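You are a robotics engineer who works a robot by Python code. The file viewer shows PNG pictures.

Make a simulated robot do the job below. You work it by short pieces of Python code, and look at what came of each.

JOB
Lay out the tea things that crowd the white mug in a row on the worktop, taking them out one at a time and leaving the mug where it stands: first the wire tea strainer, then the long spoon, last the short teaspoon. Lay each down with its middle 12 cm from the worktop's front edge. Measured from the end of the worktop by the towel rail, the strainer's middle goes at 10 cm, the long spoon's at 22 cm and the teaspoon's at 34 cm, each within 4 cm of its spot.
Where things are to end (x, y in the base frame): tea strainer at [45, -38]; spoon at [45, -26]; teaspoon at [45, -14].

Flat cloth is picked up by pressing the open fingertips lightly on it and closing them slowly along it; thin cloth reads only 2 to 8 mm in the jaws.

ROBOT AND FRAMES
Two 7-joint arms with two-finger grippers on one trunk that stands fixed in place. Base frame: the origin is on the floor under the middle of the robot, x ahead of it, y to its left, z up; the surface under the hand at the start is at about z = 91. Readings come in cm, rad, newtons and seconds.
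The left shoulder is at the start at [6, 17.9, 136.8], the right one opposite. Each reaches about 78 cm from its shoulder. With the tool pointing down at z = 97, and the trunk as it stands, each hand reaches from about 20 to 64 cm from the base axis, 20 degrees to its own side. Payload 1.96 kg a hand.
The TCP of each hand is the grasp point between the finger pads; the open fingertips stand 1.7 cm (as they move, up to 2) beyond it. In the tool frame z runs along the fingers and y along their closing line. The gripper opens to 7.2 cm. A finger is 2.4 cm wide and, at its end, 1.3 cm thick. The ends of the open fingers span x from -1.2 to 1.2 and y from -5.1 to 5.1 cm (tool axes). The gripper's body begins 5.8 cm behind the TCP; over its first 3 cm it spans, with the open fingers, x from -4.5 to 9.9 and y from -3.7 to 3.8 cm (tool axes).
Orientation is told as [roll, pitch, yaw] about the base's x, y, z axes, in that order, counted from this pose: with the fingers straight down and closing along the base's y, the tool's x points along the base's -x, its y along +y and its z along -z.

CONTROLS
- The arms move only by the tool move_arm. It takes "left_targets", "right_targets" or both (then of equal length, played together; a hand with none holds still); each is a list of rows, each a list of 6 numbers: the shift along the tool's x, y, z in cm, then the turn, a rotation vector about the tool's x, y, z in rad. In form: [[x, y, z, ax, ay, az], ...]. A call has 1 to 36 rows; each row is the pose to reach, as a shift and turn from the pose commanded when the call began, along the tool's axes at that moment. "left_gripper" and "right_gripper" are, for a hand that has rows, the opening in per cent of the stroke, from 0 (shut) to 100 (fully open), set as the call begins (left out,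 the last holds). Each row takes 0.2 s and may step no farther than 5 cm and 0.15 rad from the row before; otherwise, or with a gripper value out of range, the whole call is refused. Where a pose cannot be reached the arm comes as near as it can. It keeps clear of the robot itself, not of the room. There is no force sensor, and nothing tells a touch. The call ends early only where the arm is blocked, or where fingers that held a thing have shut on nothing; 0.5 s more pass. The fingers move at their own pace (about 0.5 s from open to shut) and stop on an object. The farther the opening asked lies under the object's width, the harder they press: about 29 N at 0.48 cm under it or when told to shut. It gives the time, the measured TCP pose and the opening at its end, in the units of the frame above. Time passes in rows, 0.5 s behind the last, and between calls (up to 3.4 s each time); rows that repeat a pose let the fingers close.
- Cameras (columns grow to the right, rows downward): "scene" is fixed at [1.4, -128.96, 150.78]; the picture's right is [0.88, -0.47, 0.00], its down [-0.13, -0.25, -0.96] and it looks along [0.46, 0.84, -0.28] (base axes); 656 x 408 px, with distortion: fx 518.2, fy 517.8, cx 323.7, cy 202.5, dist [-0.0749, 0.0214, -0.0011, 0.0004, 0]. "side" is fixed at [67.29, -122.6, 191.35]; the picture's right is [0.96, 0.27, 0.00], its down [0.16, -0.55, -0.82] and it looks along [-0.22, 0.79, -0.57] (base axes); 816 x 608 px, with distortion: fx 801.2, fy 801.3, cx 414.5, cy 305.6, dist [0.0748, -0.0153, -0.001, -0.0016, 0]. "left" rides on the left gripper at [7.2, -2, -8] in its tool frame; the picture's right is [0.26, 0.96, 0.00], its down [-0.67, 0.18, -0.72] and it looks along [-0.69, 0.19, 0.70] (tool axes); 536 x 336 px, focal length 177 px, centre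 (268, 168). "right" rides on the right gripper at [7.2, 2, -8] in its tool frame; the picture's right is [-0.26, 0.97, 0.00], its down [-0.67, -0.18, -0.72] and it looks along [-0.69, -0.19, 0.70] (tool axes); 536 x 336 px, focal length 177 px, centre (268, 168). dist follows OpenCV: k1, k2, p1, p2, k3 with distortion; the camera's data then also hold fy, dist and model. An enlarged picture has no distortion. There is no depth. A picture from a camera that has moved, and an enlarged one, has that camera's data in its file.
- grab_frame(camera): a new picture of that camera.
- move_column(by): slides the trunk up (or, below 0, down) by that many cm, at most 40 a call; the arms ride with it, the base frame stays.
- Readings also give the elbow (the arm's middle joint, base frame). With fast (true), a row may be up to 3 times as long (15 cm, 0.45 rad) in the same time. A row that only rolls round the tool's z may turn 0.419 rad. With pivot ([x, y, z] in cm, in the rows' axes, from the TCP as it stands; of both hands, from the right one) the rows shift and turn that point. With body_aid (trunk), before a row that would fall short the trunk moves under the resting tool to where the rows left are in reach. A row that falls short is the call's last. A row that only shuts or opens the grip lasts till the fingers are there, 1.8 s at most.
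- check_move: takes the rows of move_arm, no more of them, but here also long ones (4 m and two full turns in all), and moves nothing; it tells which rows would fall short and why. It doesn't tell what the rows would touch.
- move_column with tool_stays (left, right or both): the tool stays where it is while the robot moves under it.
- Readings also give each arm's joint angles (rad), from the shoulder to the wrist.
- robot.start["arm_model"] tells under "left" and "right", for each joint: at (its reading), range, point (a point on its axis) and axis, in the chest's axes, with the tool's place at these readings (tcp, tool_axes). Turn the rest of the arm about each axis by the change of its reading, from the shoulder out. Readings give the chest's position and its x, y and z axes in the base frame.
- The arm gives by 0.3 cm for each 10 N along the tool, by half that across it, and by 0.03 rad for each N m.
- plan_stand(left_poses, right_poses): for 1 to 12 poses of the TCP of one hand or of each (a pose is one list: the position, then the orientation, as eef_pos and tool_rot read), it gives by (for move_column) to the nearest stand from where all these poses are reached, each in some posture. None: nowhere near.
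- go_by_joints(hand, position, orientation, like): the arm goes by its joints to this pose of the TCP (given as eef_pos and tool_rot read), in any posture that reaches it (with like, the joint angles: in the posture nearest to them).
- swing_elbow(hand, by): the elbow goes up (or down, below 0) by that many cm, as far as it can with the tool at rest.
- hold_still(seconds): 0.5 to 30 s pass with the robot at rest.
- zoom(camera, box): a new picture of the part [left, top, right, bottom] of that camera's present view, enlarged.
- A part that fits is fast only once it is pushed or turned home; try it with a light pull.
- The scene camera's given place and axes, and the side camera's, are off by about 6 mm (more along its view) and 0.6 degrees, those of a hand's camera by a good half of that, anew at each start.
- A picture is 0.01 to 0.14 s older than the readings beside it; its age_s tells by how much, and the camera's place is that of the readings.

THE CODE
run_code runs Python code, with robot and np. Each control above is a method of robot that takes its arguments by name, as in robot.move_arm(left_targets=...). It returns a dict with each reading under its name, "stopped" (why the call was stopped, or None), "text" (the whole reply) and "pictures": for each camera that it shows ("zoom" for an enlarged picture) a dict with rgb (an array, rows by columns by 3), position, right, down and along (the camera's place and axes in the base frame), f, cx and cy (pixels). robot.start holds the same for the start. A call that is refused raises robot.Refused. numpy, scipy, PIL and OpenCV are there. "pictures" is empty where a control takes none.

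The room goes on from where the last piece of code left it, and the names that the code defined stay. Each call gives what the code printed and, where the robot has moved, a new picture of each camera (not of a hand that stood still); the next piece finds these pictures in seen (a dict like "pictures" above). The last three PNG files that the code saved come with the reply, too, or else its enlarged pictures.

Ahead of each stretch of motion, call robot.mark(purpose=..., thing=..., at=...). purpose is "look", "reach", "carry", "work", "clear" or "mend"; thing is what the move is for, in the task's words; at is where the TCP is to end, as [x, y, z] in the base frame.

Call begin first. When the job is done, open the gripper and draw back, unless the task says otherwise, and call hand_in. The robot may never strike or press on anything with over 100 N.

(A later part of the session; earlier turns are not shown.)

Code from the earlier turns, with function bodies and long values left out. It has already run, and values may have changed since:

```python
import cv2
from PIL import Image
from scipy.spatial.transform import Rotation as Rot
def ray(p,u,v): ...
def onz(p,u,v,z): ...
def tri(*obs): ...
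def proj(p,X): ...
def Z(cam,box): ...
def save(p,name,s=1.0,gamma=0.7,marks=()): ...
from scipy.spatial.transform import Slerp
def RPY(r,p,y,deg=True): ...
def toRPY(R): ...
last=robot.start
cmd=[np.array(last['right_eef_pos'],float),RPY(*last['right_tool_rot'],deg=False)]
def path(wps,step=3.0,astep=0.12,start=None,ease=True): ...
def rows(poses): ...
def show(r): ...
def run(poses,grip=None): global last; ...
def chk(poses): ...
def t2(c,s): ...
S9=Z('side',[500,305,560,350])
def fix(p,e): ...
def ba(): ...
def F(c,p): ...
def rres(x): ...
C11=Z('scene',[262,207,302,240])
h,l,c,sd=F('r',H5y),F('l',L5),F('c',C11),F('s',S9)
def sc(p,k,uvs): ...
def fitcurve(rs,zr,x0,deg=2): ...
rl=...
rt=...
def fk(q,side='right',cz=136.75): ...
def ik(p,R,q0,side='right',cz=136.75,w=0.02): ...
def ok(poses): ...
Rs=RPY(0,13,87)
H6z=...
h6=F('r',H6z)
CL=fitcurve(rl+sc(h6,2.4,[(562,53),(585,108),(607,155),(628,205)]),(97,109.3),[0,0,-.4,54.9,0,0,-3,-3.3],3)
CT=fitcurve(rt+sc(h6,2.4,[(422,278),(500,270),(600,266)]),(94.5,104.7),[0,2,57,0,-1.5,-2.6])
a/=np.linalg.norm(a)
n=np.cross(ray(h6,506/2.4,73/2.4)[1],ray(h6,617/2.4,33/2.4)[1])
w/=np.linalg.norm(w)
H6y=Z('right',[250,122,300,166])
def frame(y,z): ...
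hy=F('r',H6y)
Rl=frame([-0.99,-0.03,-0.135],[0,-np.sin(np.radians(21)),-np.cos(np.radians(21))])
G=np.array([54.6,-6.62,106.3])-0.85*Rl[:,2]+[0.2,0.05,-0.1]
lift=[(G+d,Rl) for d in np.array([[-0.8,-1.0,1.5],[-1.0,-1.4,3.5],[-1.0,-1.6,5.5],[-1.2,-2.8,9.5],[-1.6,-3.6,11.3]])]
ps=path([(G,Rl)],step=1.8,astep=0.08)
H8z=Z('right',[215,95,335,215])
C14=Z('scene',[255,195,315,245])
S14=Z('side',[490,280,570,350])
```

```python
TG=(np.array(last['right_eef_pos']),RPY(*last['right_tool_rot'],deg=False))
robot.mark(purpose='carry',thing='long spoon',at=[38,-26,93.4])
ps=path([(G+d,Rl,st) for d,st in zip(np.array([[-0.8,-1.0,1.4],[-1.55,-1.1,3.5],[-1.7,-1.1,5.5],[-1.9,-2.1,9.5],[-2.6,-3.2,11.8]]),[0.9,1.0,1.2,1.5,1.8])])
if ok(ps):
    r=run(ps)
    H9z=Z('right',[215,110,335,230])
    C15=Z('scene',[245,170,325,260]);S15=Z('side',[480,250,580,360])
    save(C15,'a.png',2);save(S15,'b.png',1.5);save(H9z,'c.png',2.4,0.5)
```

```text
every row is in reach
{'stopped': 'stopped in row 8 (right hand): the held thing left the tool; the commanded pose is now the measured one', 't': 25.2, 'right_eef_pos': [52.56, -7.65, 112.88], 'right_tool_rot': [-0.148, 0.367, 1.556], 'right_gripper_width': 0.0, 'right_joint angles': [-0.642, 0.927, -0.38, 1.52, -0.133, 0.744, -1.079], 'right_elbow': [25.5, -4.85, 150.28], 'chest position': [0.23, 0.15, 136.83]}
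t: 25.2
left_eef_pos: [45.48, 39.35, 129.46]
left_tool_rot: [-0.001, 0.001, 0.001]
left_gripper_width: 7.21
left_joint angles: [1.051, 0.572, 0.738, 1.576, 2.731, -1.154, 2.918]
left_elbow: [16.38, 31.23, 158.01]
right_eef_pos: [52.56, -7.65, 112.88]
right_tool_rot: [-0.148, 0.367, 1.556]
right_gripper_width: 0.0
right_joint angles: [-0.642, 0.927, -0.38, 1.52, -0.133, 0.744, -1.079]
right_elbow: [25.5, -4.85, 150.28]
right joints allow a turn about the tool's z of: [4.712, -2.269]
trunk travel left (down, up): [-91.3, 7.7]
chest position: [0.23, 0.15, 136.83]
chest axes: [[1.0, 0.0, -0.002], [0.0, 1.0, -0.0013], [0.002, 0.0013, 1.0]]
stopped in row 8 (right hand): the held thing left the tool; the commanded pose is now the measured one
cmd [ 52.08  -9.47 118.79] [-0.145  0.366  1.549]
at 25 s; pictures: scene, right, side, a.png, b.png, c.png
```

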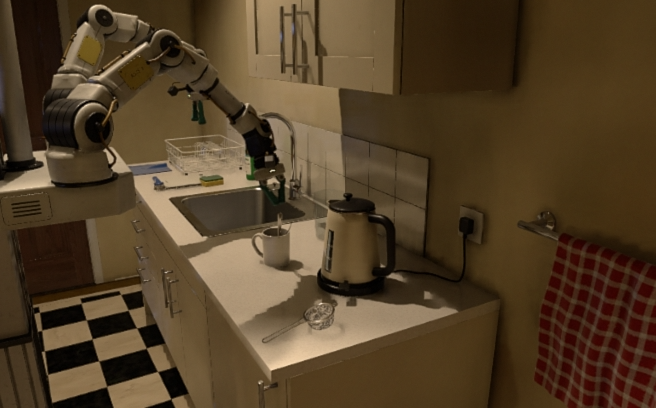

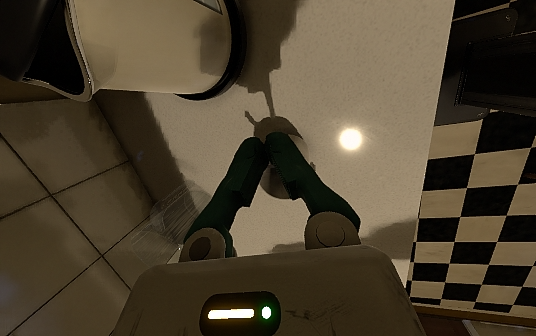

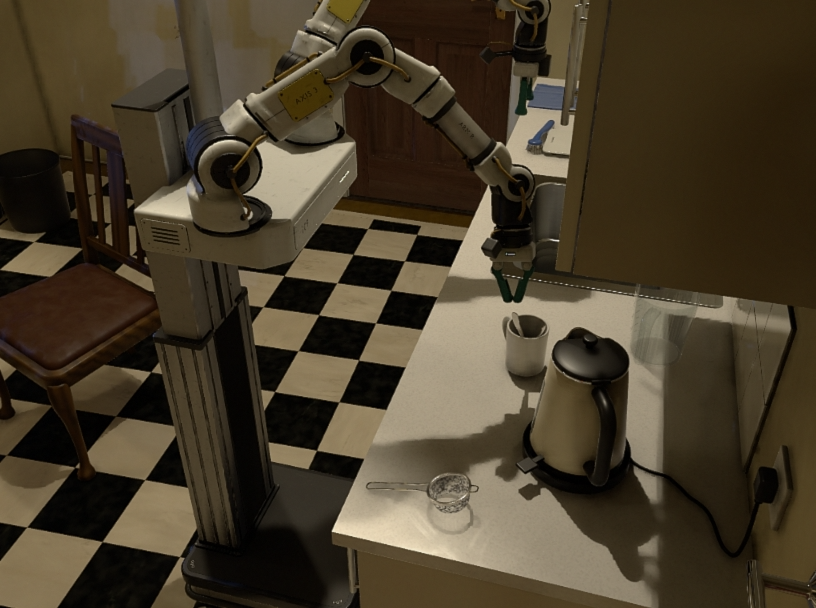

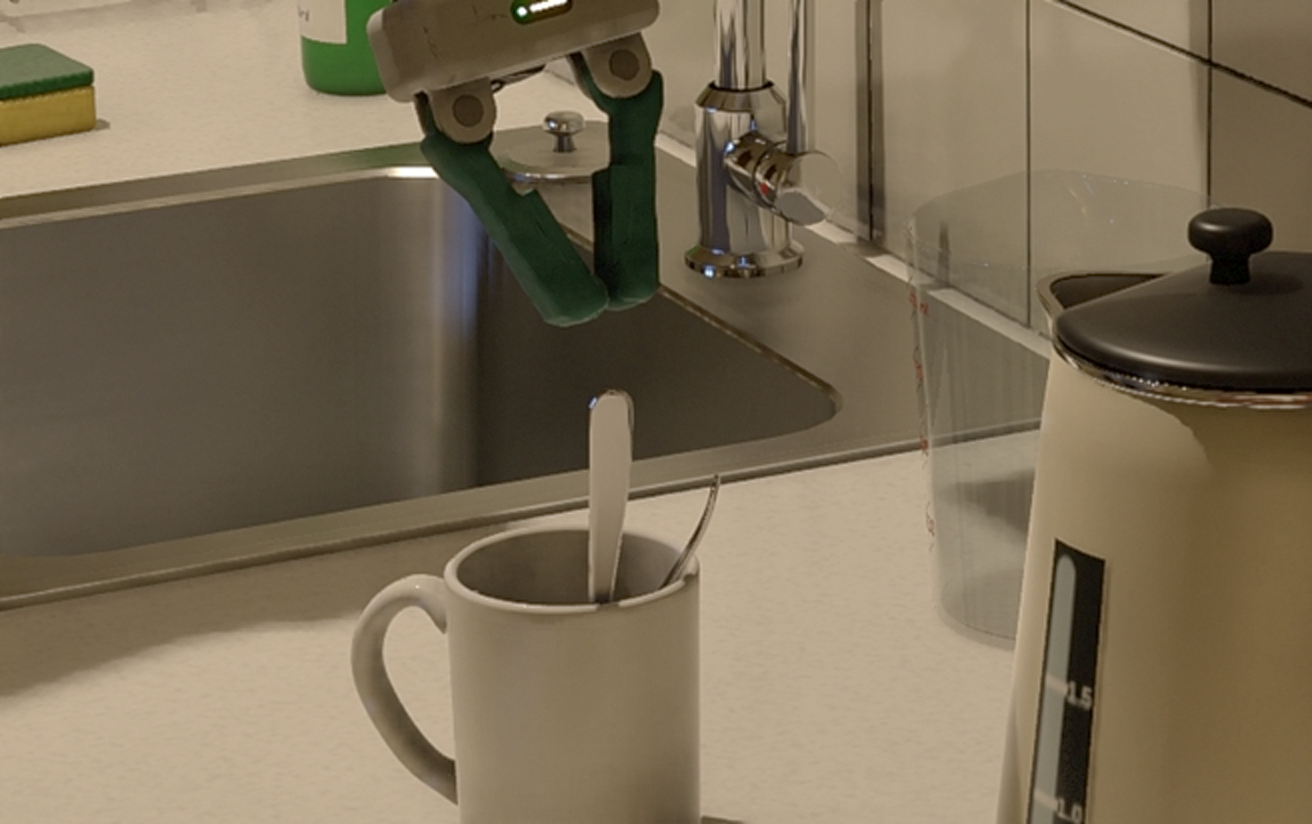

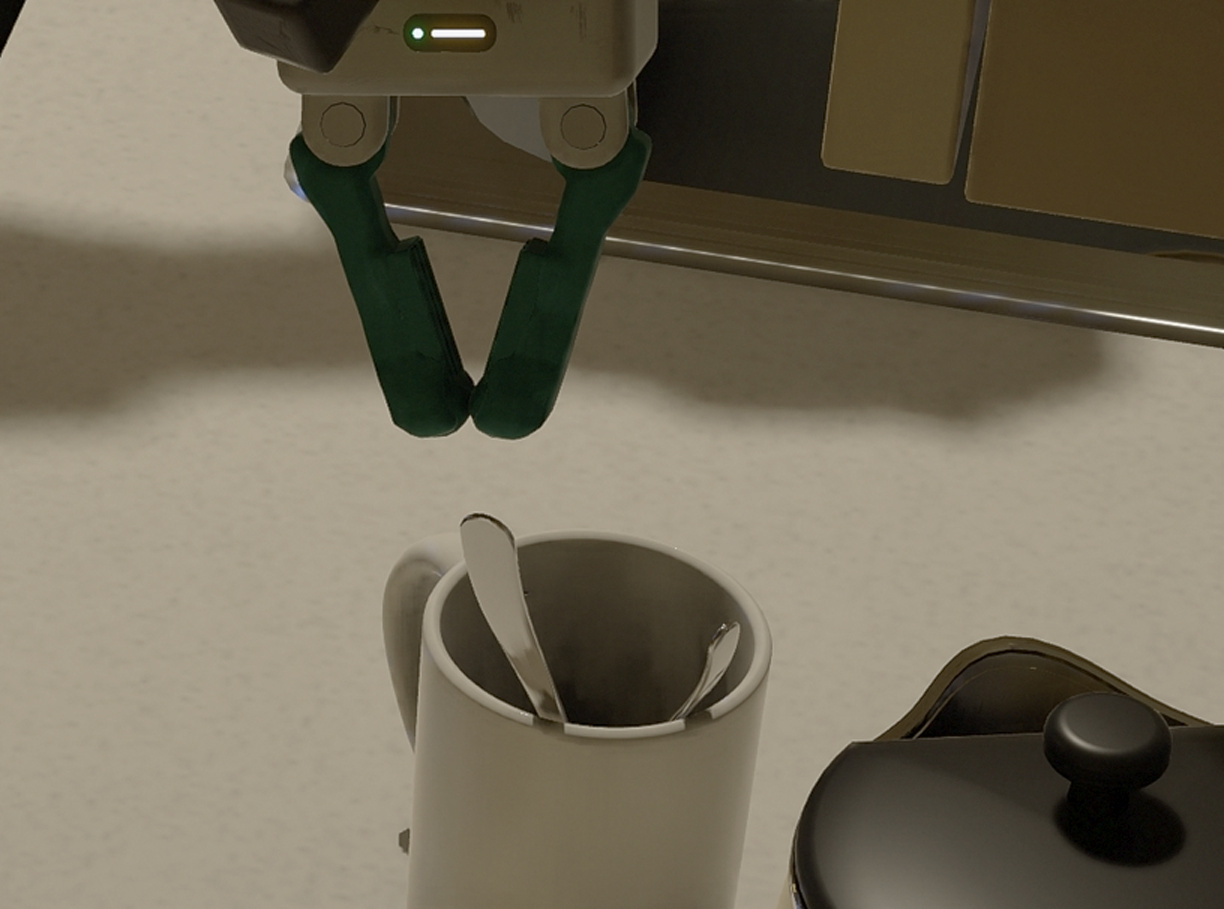

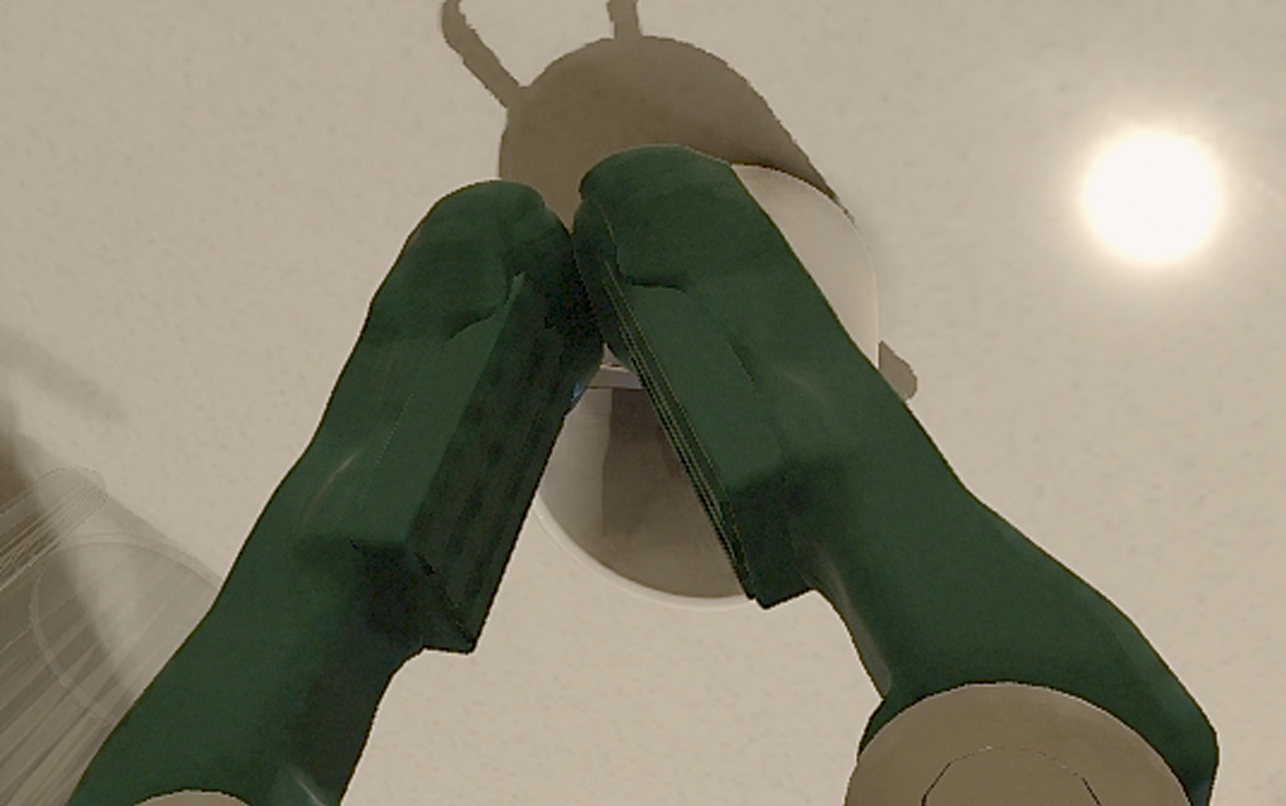

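```python
def sync(): cmd[0],cmd[1]=np.array(last['right_eef_pos']),RPY(*last['right_tool_rot'],deg=False)
sync()
S16=Z('side',[500,305,560,350]);L6=Z('left',[0,15,70,70]);C16=Z('scene',[262,207,302,240])
def ov(a,b,name,s):
    g=lambda p:(255*(p['rgb'].mean(2)/p['rgb'].mean()*0.35).clip(0,1)**0.7).astype(np.uint8)
    Image.fromarray(cv2.resize(np.dstack([g(a),g(b),g(b)]),None,fx=s,fy=s,interpolation=cv2.INTER_CUBIC)).save(name)
ov(S9,S16,'a.png',1.5);ov(C11,C16,'b.png',2);save(L6,'c.png',2.4,0.6)
```

```text
at 25 s; pictures: a.png, b.png, c.png
```

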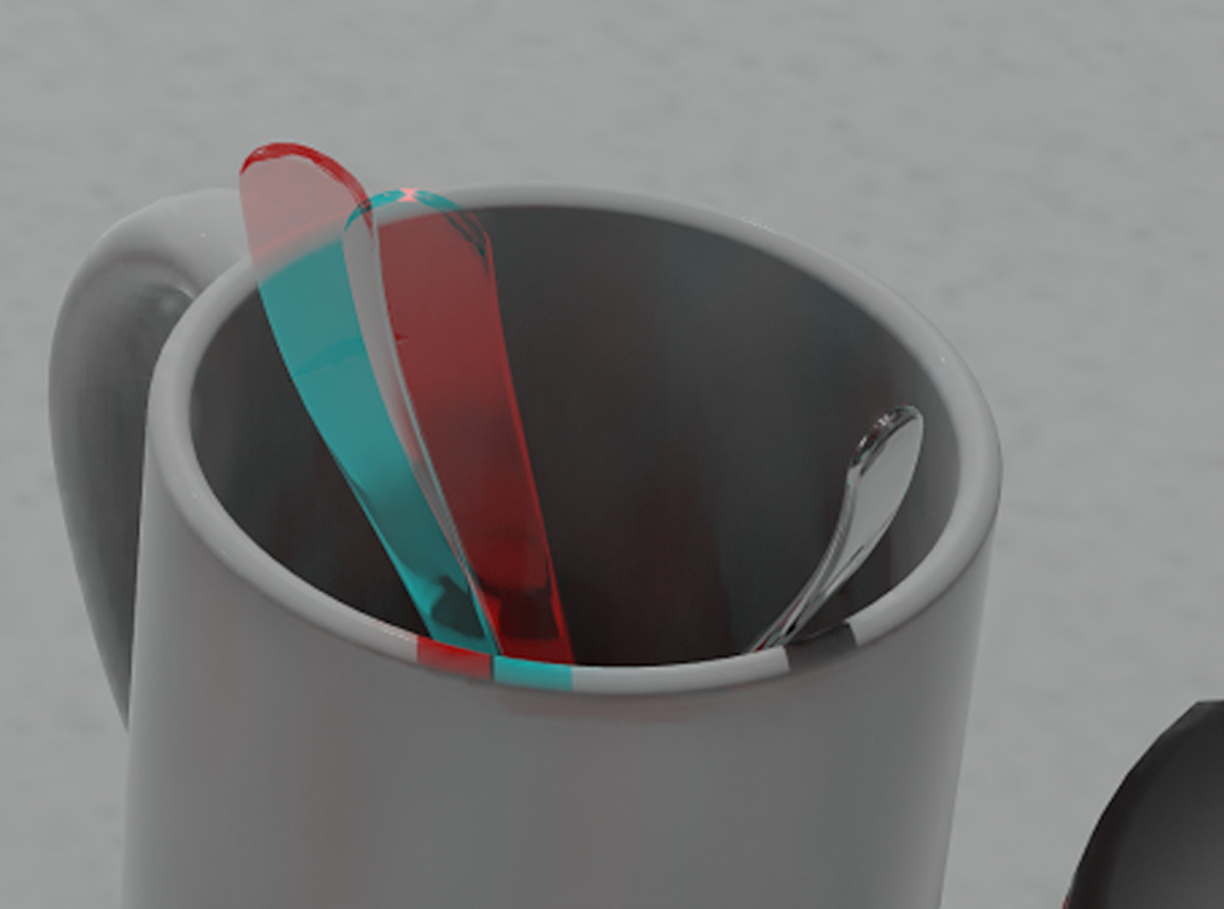

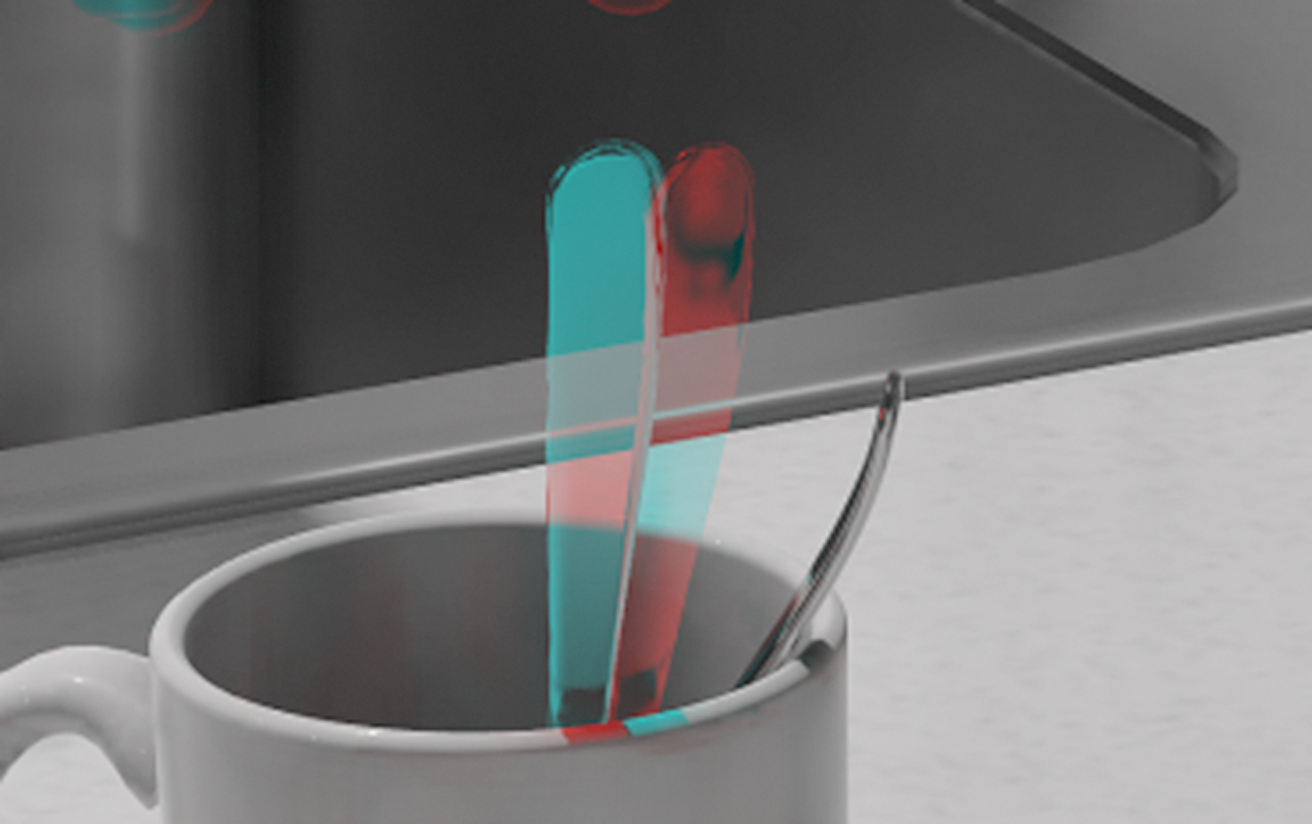

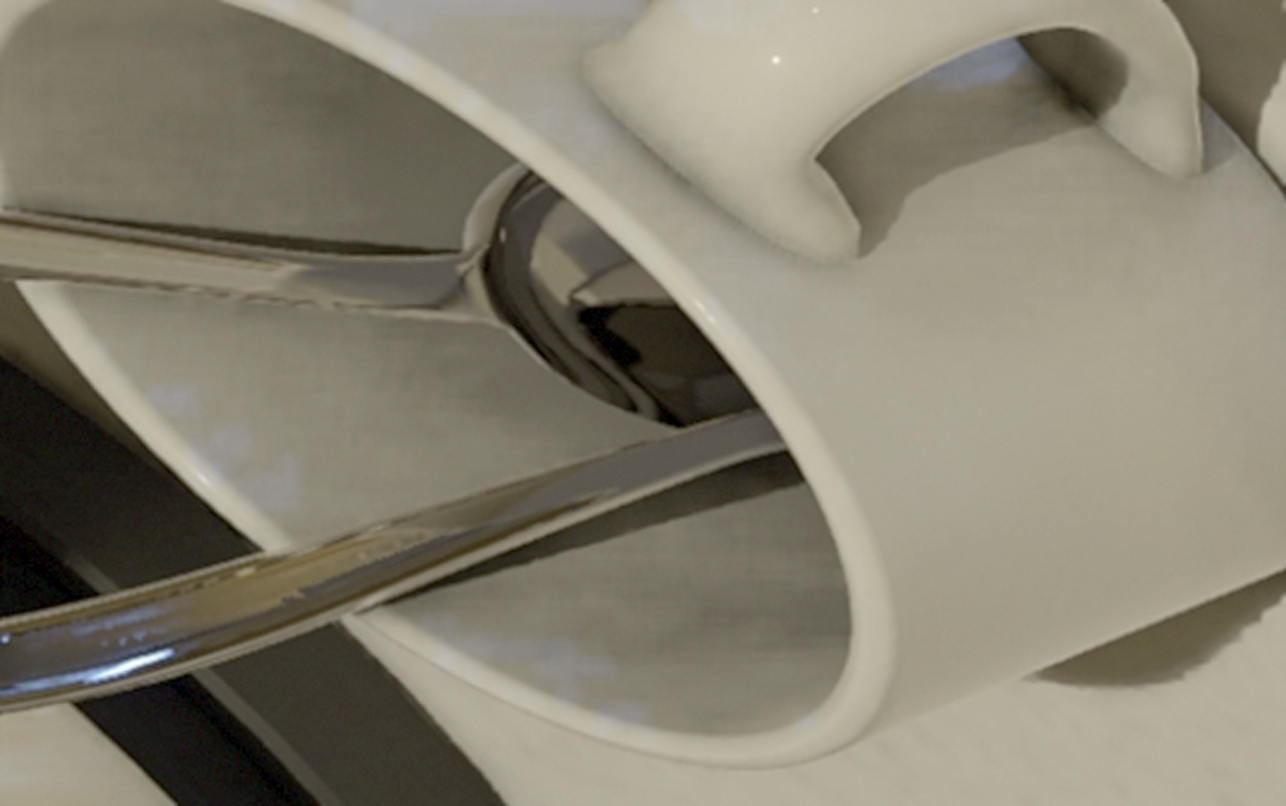

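```python
l2,c2,s2=F('l',L6),F('c',C16),F('s',S16)
print('tip',tri((c2,304,69.5),(s2,298/1.5,145/1.5)))
rl2=sc(s2,1.5,[(298,146),(310,215),(345,360),(400,490),(462,640)])+sc(c2,2,[(608,140),(605,215),(602,350),(594,500),(580,715)])+sc(l2,2.4,[(5,243),(200,267),(440,285)])
CL2=fitcurve(rl2,(98,109.4),[0,-.6,54.4,0,-3,-3.3]);print(CL2[::36].round(2))
def totool(p,u,v,ax,val=0,T=None):
    T=T or (np.array(last['right_eef_pos']),RPY(*last['right_tool_rot'],deg=False))
    o,d=ray(p,u,v);o=T[1].T@(o-T[0]);d=T[1].T@d;return (o+d*(val-o[ax])/d[ax]).round(2)
print('pinch',totool(F('s',S15),471/1.5,398/1.5,0),'pivots',totool(F('s',S15),343/1.5,125/1.5,0,.97),'end',totool(F('s',S15),430/1.5,437/1.5,0,.6),totool(F('r',H9z),572/2.4,235/2.4,1),totool(F('c',C15),300,148,1))
def flat(a,az,al):
    a=np.array(a)/np.linalg.norm(a);w=np.array([np.sin(np.radians(az)),-np.cos(np.radians(az)),0]);w-=a*(a@w);w/=np.linalg.norm(w)
    al=np.radians(al);return frame(np.cross(w,a),np.cos(al)*a+np.sin(al)*w)
def lay(al,rho,dip):
    al,rho,dip=np.radians([al,rho,dip]);a=np.array([1.,0,0]);w=np.array([0,-np.sin(rho),-np.cos(rho)])
    return Rot.from_rotvec([0,dip,0]).as_matrix()@frame(np.cross(w,a),np.cos(al)*a+np.sin(al)*w)
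i=np.argmin(abs(CL2[:,2]-105.8));a=CL2[i-30]-CL2[i+30]
Rf=flat(a,72,50);Gf=CL2[i]-1.0*Rf[:,2];print(CL2[i],a/np.linalg.norm(a),Gf,Rf.round(2))
Rlay=lay(50,30,0)
wp=[([49.8,-7.1,112.2],Slerp([0,1],Rot.from_matrix([cmd[1],Rf]))(0.55).as_matrix()),(Gf-4.5*Rf[:,2],Rf)]
ps=path(wp,astep=0.14)
rest=[(Gf,Rf),(Gf+[-1,-2,11],Rf),(np.array([43,-18,113]),Slerp([0,1],Rot.from_matrix([Rf,Rlay]))(0.4).as_matrix()),(np.array([39,-26,100]),Rlay),(np.array([39,-26,94]),Rlay)]
print(len(ps));ok(ps+rest)
q=last['right_joint angles']
for p,R in (ps+path(rest,start=ps[-1]))[::2]:
    q,e=ik(p,R,q);print(p.round(1),q.round(2),round(e,3),fk(q)[2][3].round(0))
```

```text
tip (array([ 53.16,  -7.84, 109.32]), [0.02, 0.02])
[ 0.05 -0.02 -0.1   0.02  0.13  0.02 -0.01 -0.01 -0.01  0.04  0.04 -0.
  0.06]
[[ 54.84  -1.81  98.  ]
 [ 54.7   -2.46  99.03]
 [ 54.57  -3.09 100.06]
 [ 54.42  -3.7  101.09]
 [ 54.27  -4.29 102.11]
 [ 54.12  -4.87 103.14]
 [ 53.96  -5.42 104.17]
 [ 53.8   -5.96 105.2 ]
 [ 53.64  -6.48 106.23]
 [ 53.47  -6.98 107.26]
 [ 53.3   -7.46 108.29]
 [ 53.12  -7.92 109.31]]
pinch [ 0.   -0.02  0.66] pivots [ 0.97  2.41 -5.32] end [0.6  0.77 1.38] [0.55 0.   0.64] [0.4  0.   0.78]
[ 53.70783999  -6.26415901 105.8       ] [ 0.14197569  0.44394498 -0.88473485] [ 52.88779163  -6.3135345  106.37016029] [[-0.5   0.27  0.82]
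 [ 0.54  0.84  0.05]
 [-0.68  0.47 -0.57]]
19
every row is in reach
[ 52.4  -7.6 112.9] [-0.64  0.92 -0.38  1.53 -0.11  0.72 -1.05] 0.0 [ 26.  -5. 151.]
[ 51.6  -7.5 112.8] [-0.61  0.85 -0.36  1.64  0.01  0.6  -0.94] 0.0 [ 25.  -6. 152.]
[ 51.   -7.4 112.7] [-0.56  0.79 -0.33  1.75  0.13  0.45 -0.85] 0.0 [ 25.  -7. 154.]
[ 50.4  -7.3 112.6] [-0.49  0.73 -0.26  1.86  0.26  0.28 -0.78] 0.0 [ 25.  -9. 155.]
[ 50.   -7.2 112.4] [-0.34  0.69 -0.11  1.96  0.37  0.09 -0.73] 0.0 [ 25. -11. 155.]
[ 49.7  -7.1 112.1] [-0.14  0.69  0.11  2.05  0.38 -0.13 -0.6 ] 0.001 [ 26. -15. 156.]
[ 49.5  -6.9 111.6] [ 0.02  0.73  0.28  2.11  0.33 -0.36 -0.39] 0.0 [ 27. -17. 155.]
[ 49.3  -6.8 110.8] [ 0.11  0.82  0.38  2.15  0.3  -0.6  -0.19] 0.0 [ 28. -19. 153.]
[ 49.2  -6.6 109.8] [ 0.14  0.92  0.44  2.16  0.3  -0.84 -0.01] 0.0 [ 29. -20. 151.]
[ 49.2  -6.5 108.9] [ 0.15  1.02  0.47  2.14  0.31 -1.    0.12] 0.0 [ 31. -20. 148.]
[ 52.9  -6.3 106.4] [ 0.13  1.13  0.44  1.95  0.29 -0.93  0.1 ] 0.0 [ 32. -20. 146.]
[ 52.6  -7.  112.3] [ 0.17  0.91  0.48  2.09  0.37 -0.85  0.08] 0.0 [ 29. -20. 151.]
[ 51.8  -8.5 117.4] [ 0.24  0.71  0.52  2.21  0.42 -0.77  0.1 ] 0.0 [ 26. -21. 155.]
[ 49.9 -10.7 116.8] [ 0.32  0.73  0.57  2.29  0.39 -0.9   0.31] 0.0 [ 26. -22. 155.]
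[ 46.9 -13.7 115.6] [ 0.42  0.78  0.59  2.4   0.33 -1.06  0.53] 0.0 [ 26. -25. 154.]
[ 44.1 -16.6 114. ] [ 0.52  0.86  0.59  2.47  0.27 -1.2   0.74] 0.0 [ 26. -27. 152.]
[ 42.6 -18.7 112.4] [ 0.6   0.95  0.58  2.49  0.24 -1.3   0.91] 0.0 [ 27. -30. 150.]
[ 41.5 -20.7 110.8] [ 0.68  1.05  0.58  2.48  0.21 -1.35  1.07] 0.0 [ 27. -32. 148.]
[ 40.6 -22.6 108.9] [ 0.76  1.14  0.58  2.45  0.19 -1.38  1.23] 0.0 [ 26. -34. 146.]
[ 39.8 -24.2 106.7] [ 0.84  1.23  0.58  2.41  0.16 -1.39  1.38] 0.0 [ 25. -36. 143.]
[ 39.3 -25.4 104.1] [ 0.92  1.34  0.58  2.35  0.14 -1.38  1.52] 0.0 [ 24. -38. 140.]
[ 39.  -26.  100.9] [ 0.98  1.47  0.59  2.26  0.13 -1.35  1.66] 0.0 [ 23. -39. 137.]
[ 39.  -26.   95.7] [ 0.95  1.62  0.53  2.09  0.06 -1.32  1.72] 0.0 [ 23. -39. 132.]
at 25 s; pictures: scene, side
```

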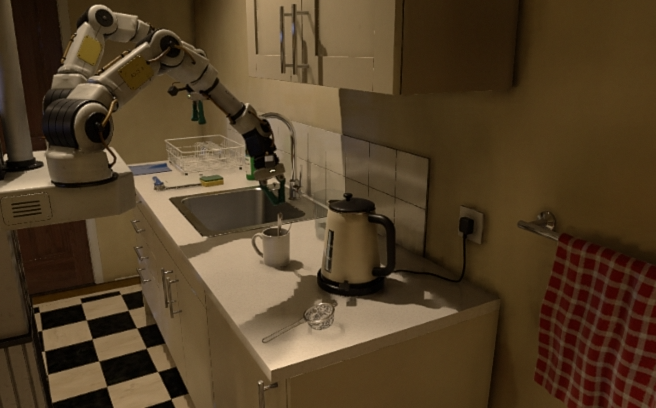

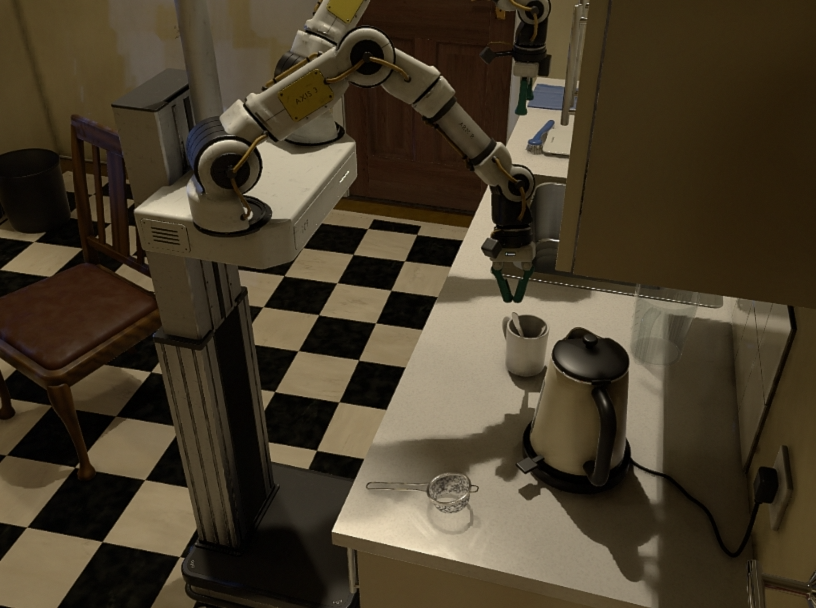

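```python
Gf=CL2[i]-0.65*Rf[:,2]
robot.mark(purpose='mend',thing='long spoon',at=[float(x) for x in Gf.round(1)])
wp=[([50.0,-7.1,112.2],Slerp([0,1],Rot.from_matrix([cmd[1],Rf]))(0.55).as_matrix()),(Gf-4.0*Rf[:,2],Rf)]
ps=path(wp,astep=0.145)
if ok(ps):
    r=run(ps,36)
    H10z=Z('right',[205,85,345,225])
    C17=Z('scene',[245,195,315,250]);S17=Z('side',[470,280,570,355])
    mk=list(CL2[::36])+[np.array(last['right_eef_pos'])+4.65*Rf[:,2]]
    save(C17,'a.png',2);save(S17,'b.png',1.5);save(F('r',H10z),'c.png',2.4,0.5,marks=mk)
```

```text
every row is in reach
{'stopped': None, 't': 29.2, 'right_eef_pos': [49.68, -6.59, 108.71], 'right_tool_rot': [0.686, -0.737, -0.822], 'right_gripper_width': 2.59, 'right_joint angles': [0.291, 1.096, 0.593, 2.126, 0.291, -1.028, -0.01], 'right_elbow': [31.01, -23.55, 146.85], 'chest position': [0.35, 0.04, 136.72]}
cmd [ 49.89  -6.49 108.45] [ 0.685 -0.743 -0.819]
at 29 s; pictures: scene, right, side, a.png, b.png, c.png
```

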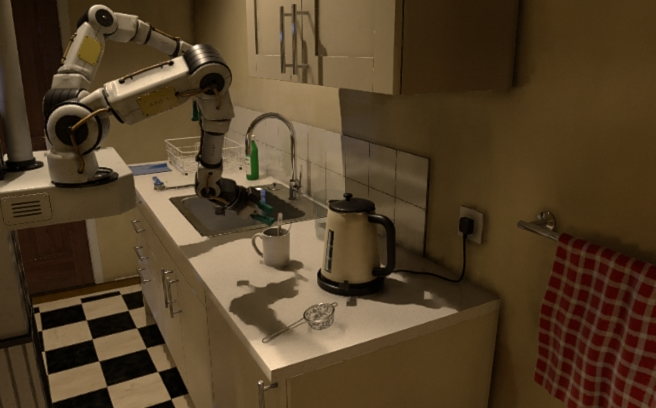

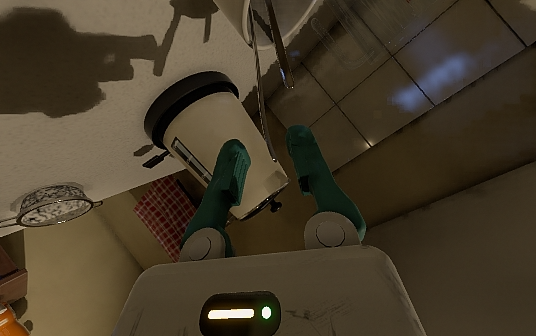

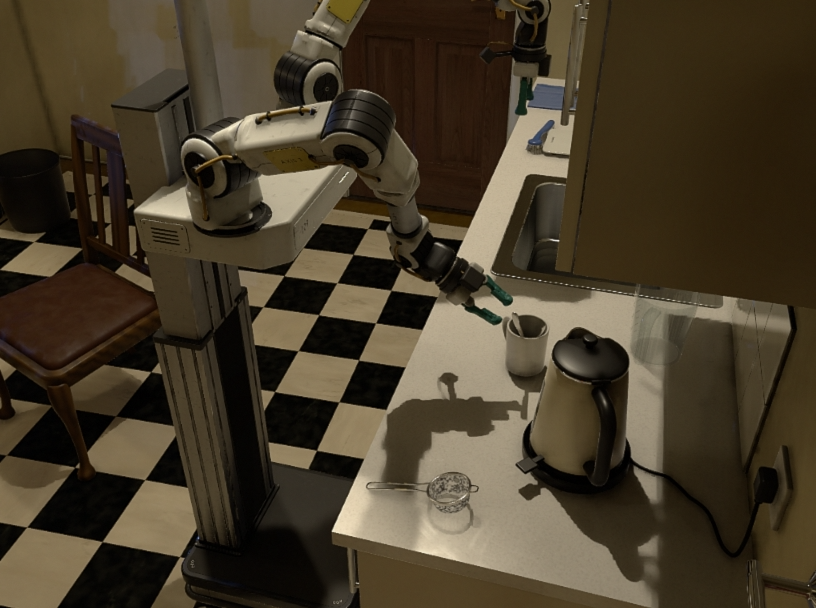

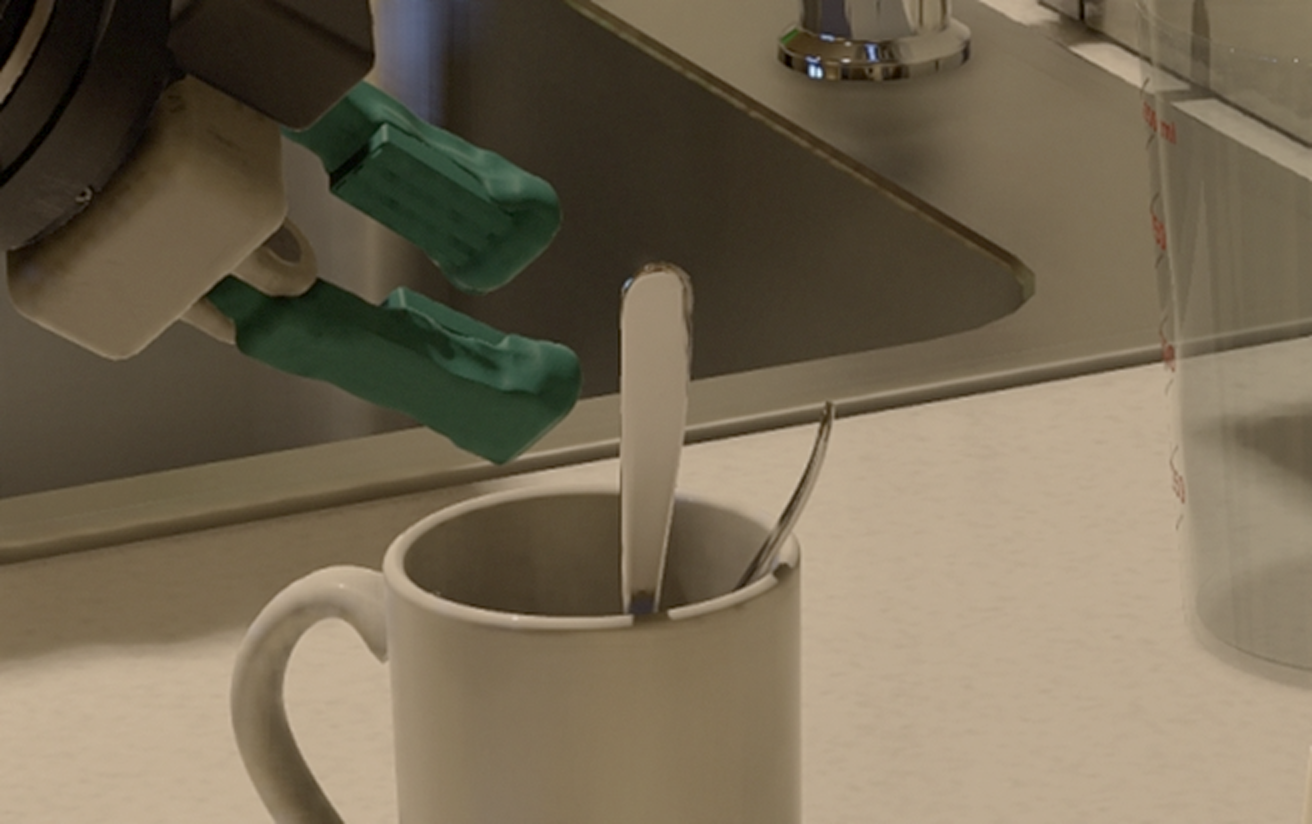

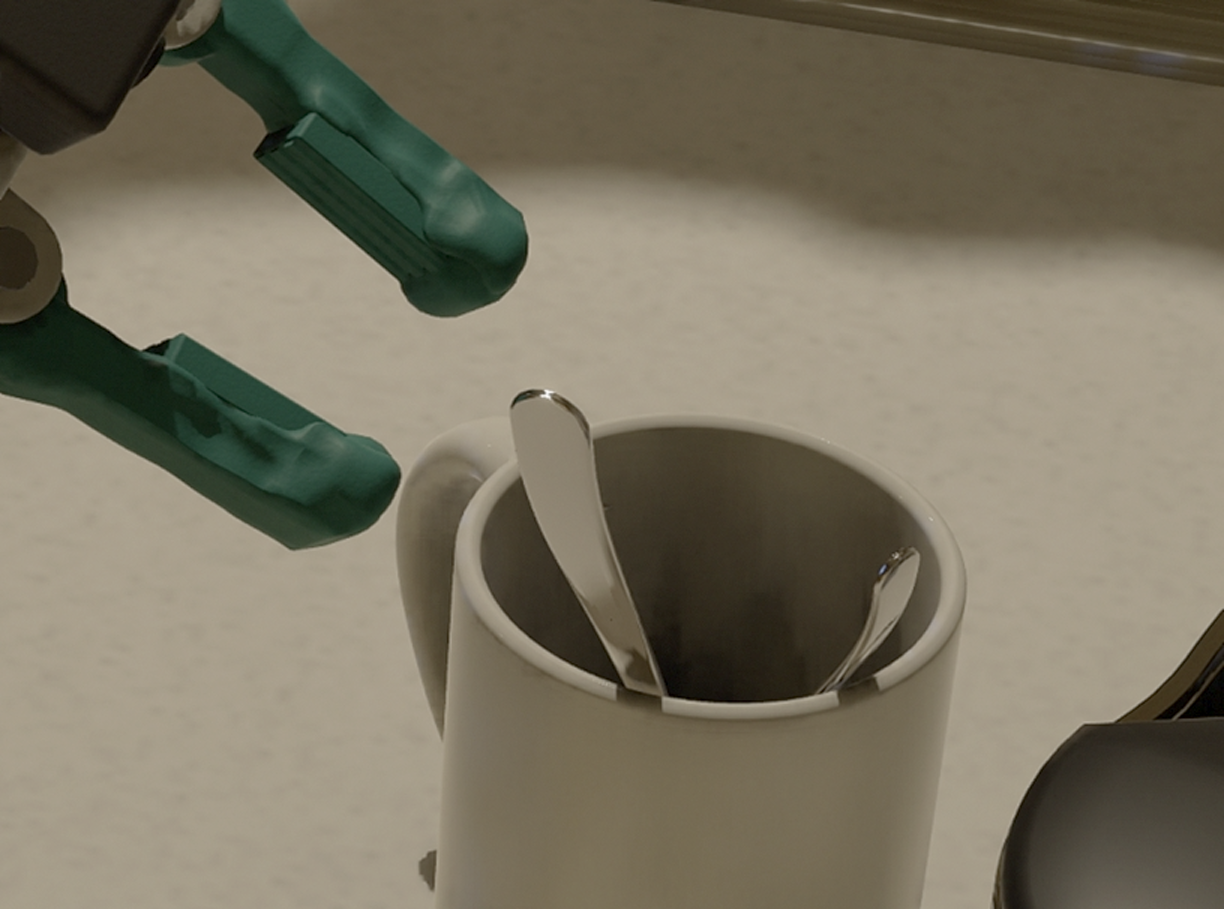

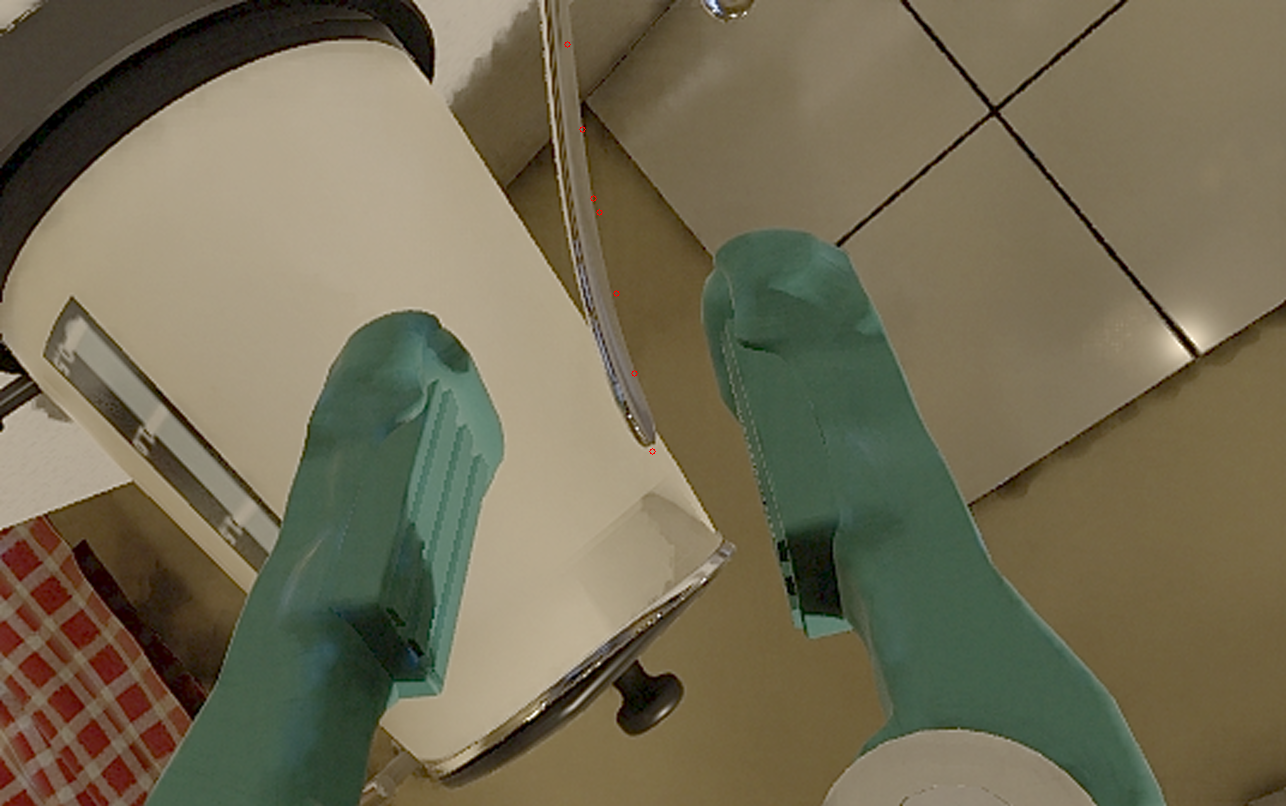

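```python
H10t=Z('right',[230,0,330,100]);TH10=(np.array(last['right_eef_pos']),RPY(*last['right_tool_rot'],deg=False))
Gc=Gf+[0.24,0.1,-0.22]-0.2*Rf[:,1]
r=run(path([(Gc,Rf)],step=1.6))
H11z=Z('right',[205,75,345,215])
C18=Z('scene',[255,200,315,245]);S18=Z('side',[480,290,560,350])
pin=np.array(last['right_eef_pos'])+0.66*Rf[:,2];print(pin,CL2[i])
save(F('c',C18),'a.png',2,marks=[pin]);save(F('s',S18),'b.png',1.5,marks=[pin]);save(F('r',H11z),'c.png',2.4,0.5,marks=[pin])
```

```text
{'stopped': None, 't': 30.4, 'right_eef_pos': [53.42, -6.38, 105.94], 'right_tool_rot': [0.688, -0.739, -0.82], 'right_gripper_width': 2.59, 'right_joint angles': [0.248, 1.201, 0.557, 1.934, 0.272, -0.946, -0.031], 'right_elbow': [31.76, -22.62, 143.95], 'chest position': [0.37, 0.06, 136.72]}
cmd [ 53.36  -6.36 105.86] [ 0.685 -0.743 -0.819]
[ 53.96123191  -6.34741218 105.56369421] [ 53.70783999  -6.26415901 105.8       ]
at 30 s; pictures: scene, right, side, a.png, b.png, c.png
```

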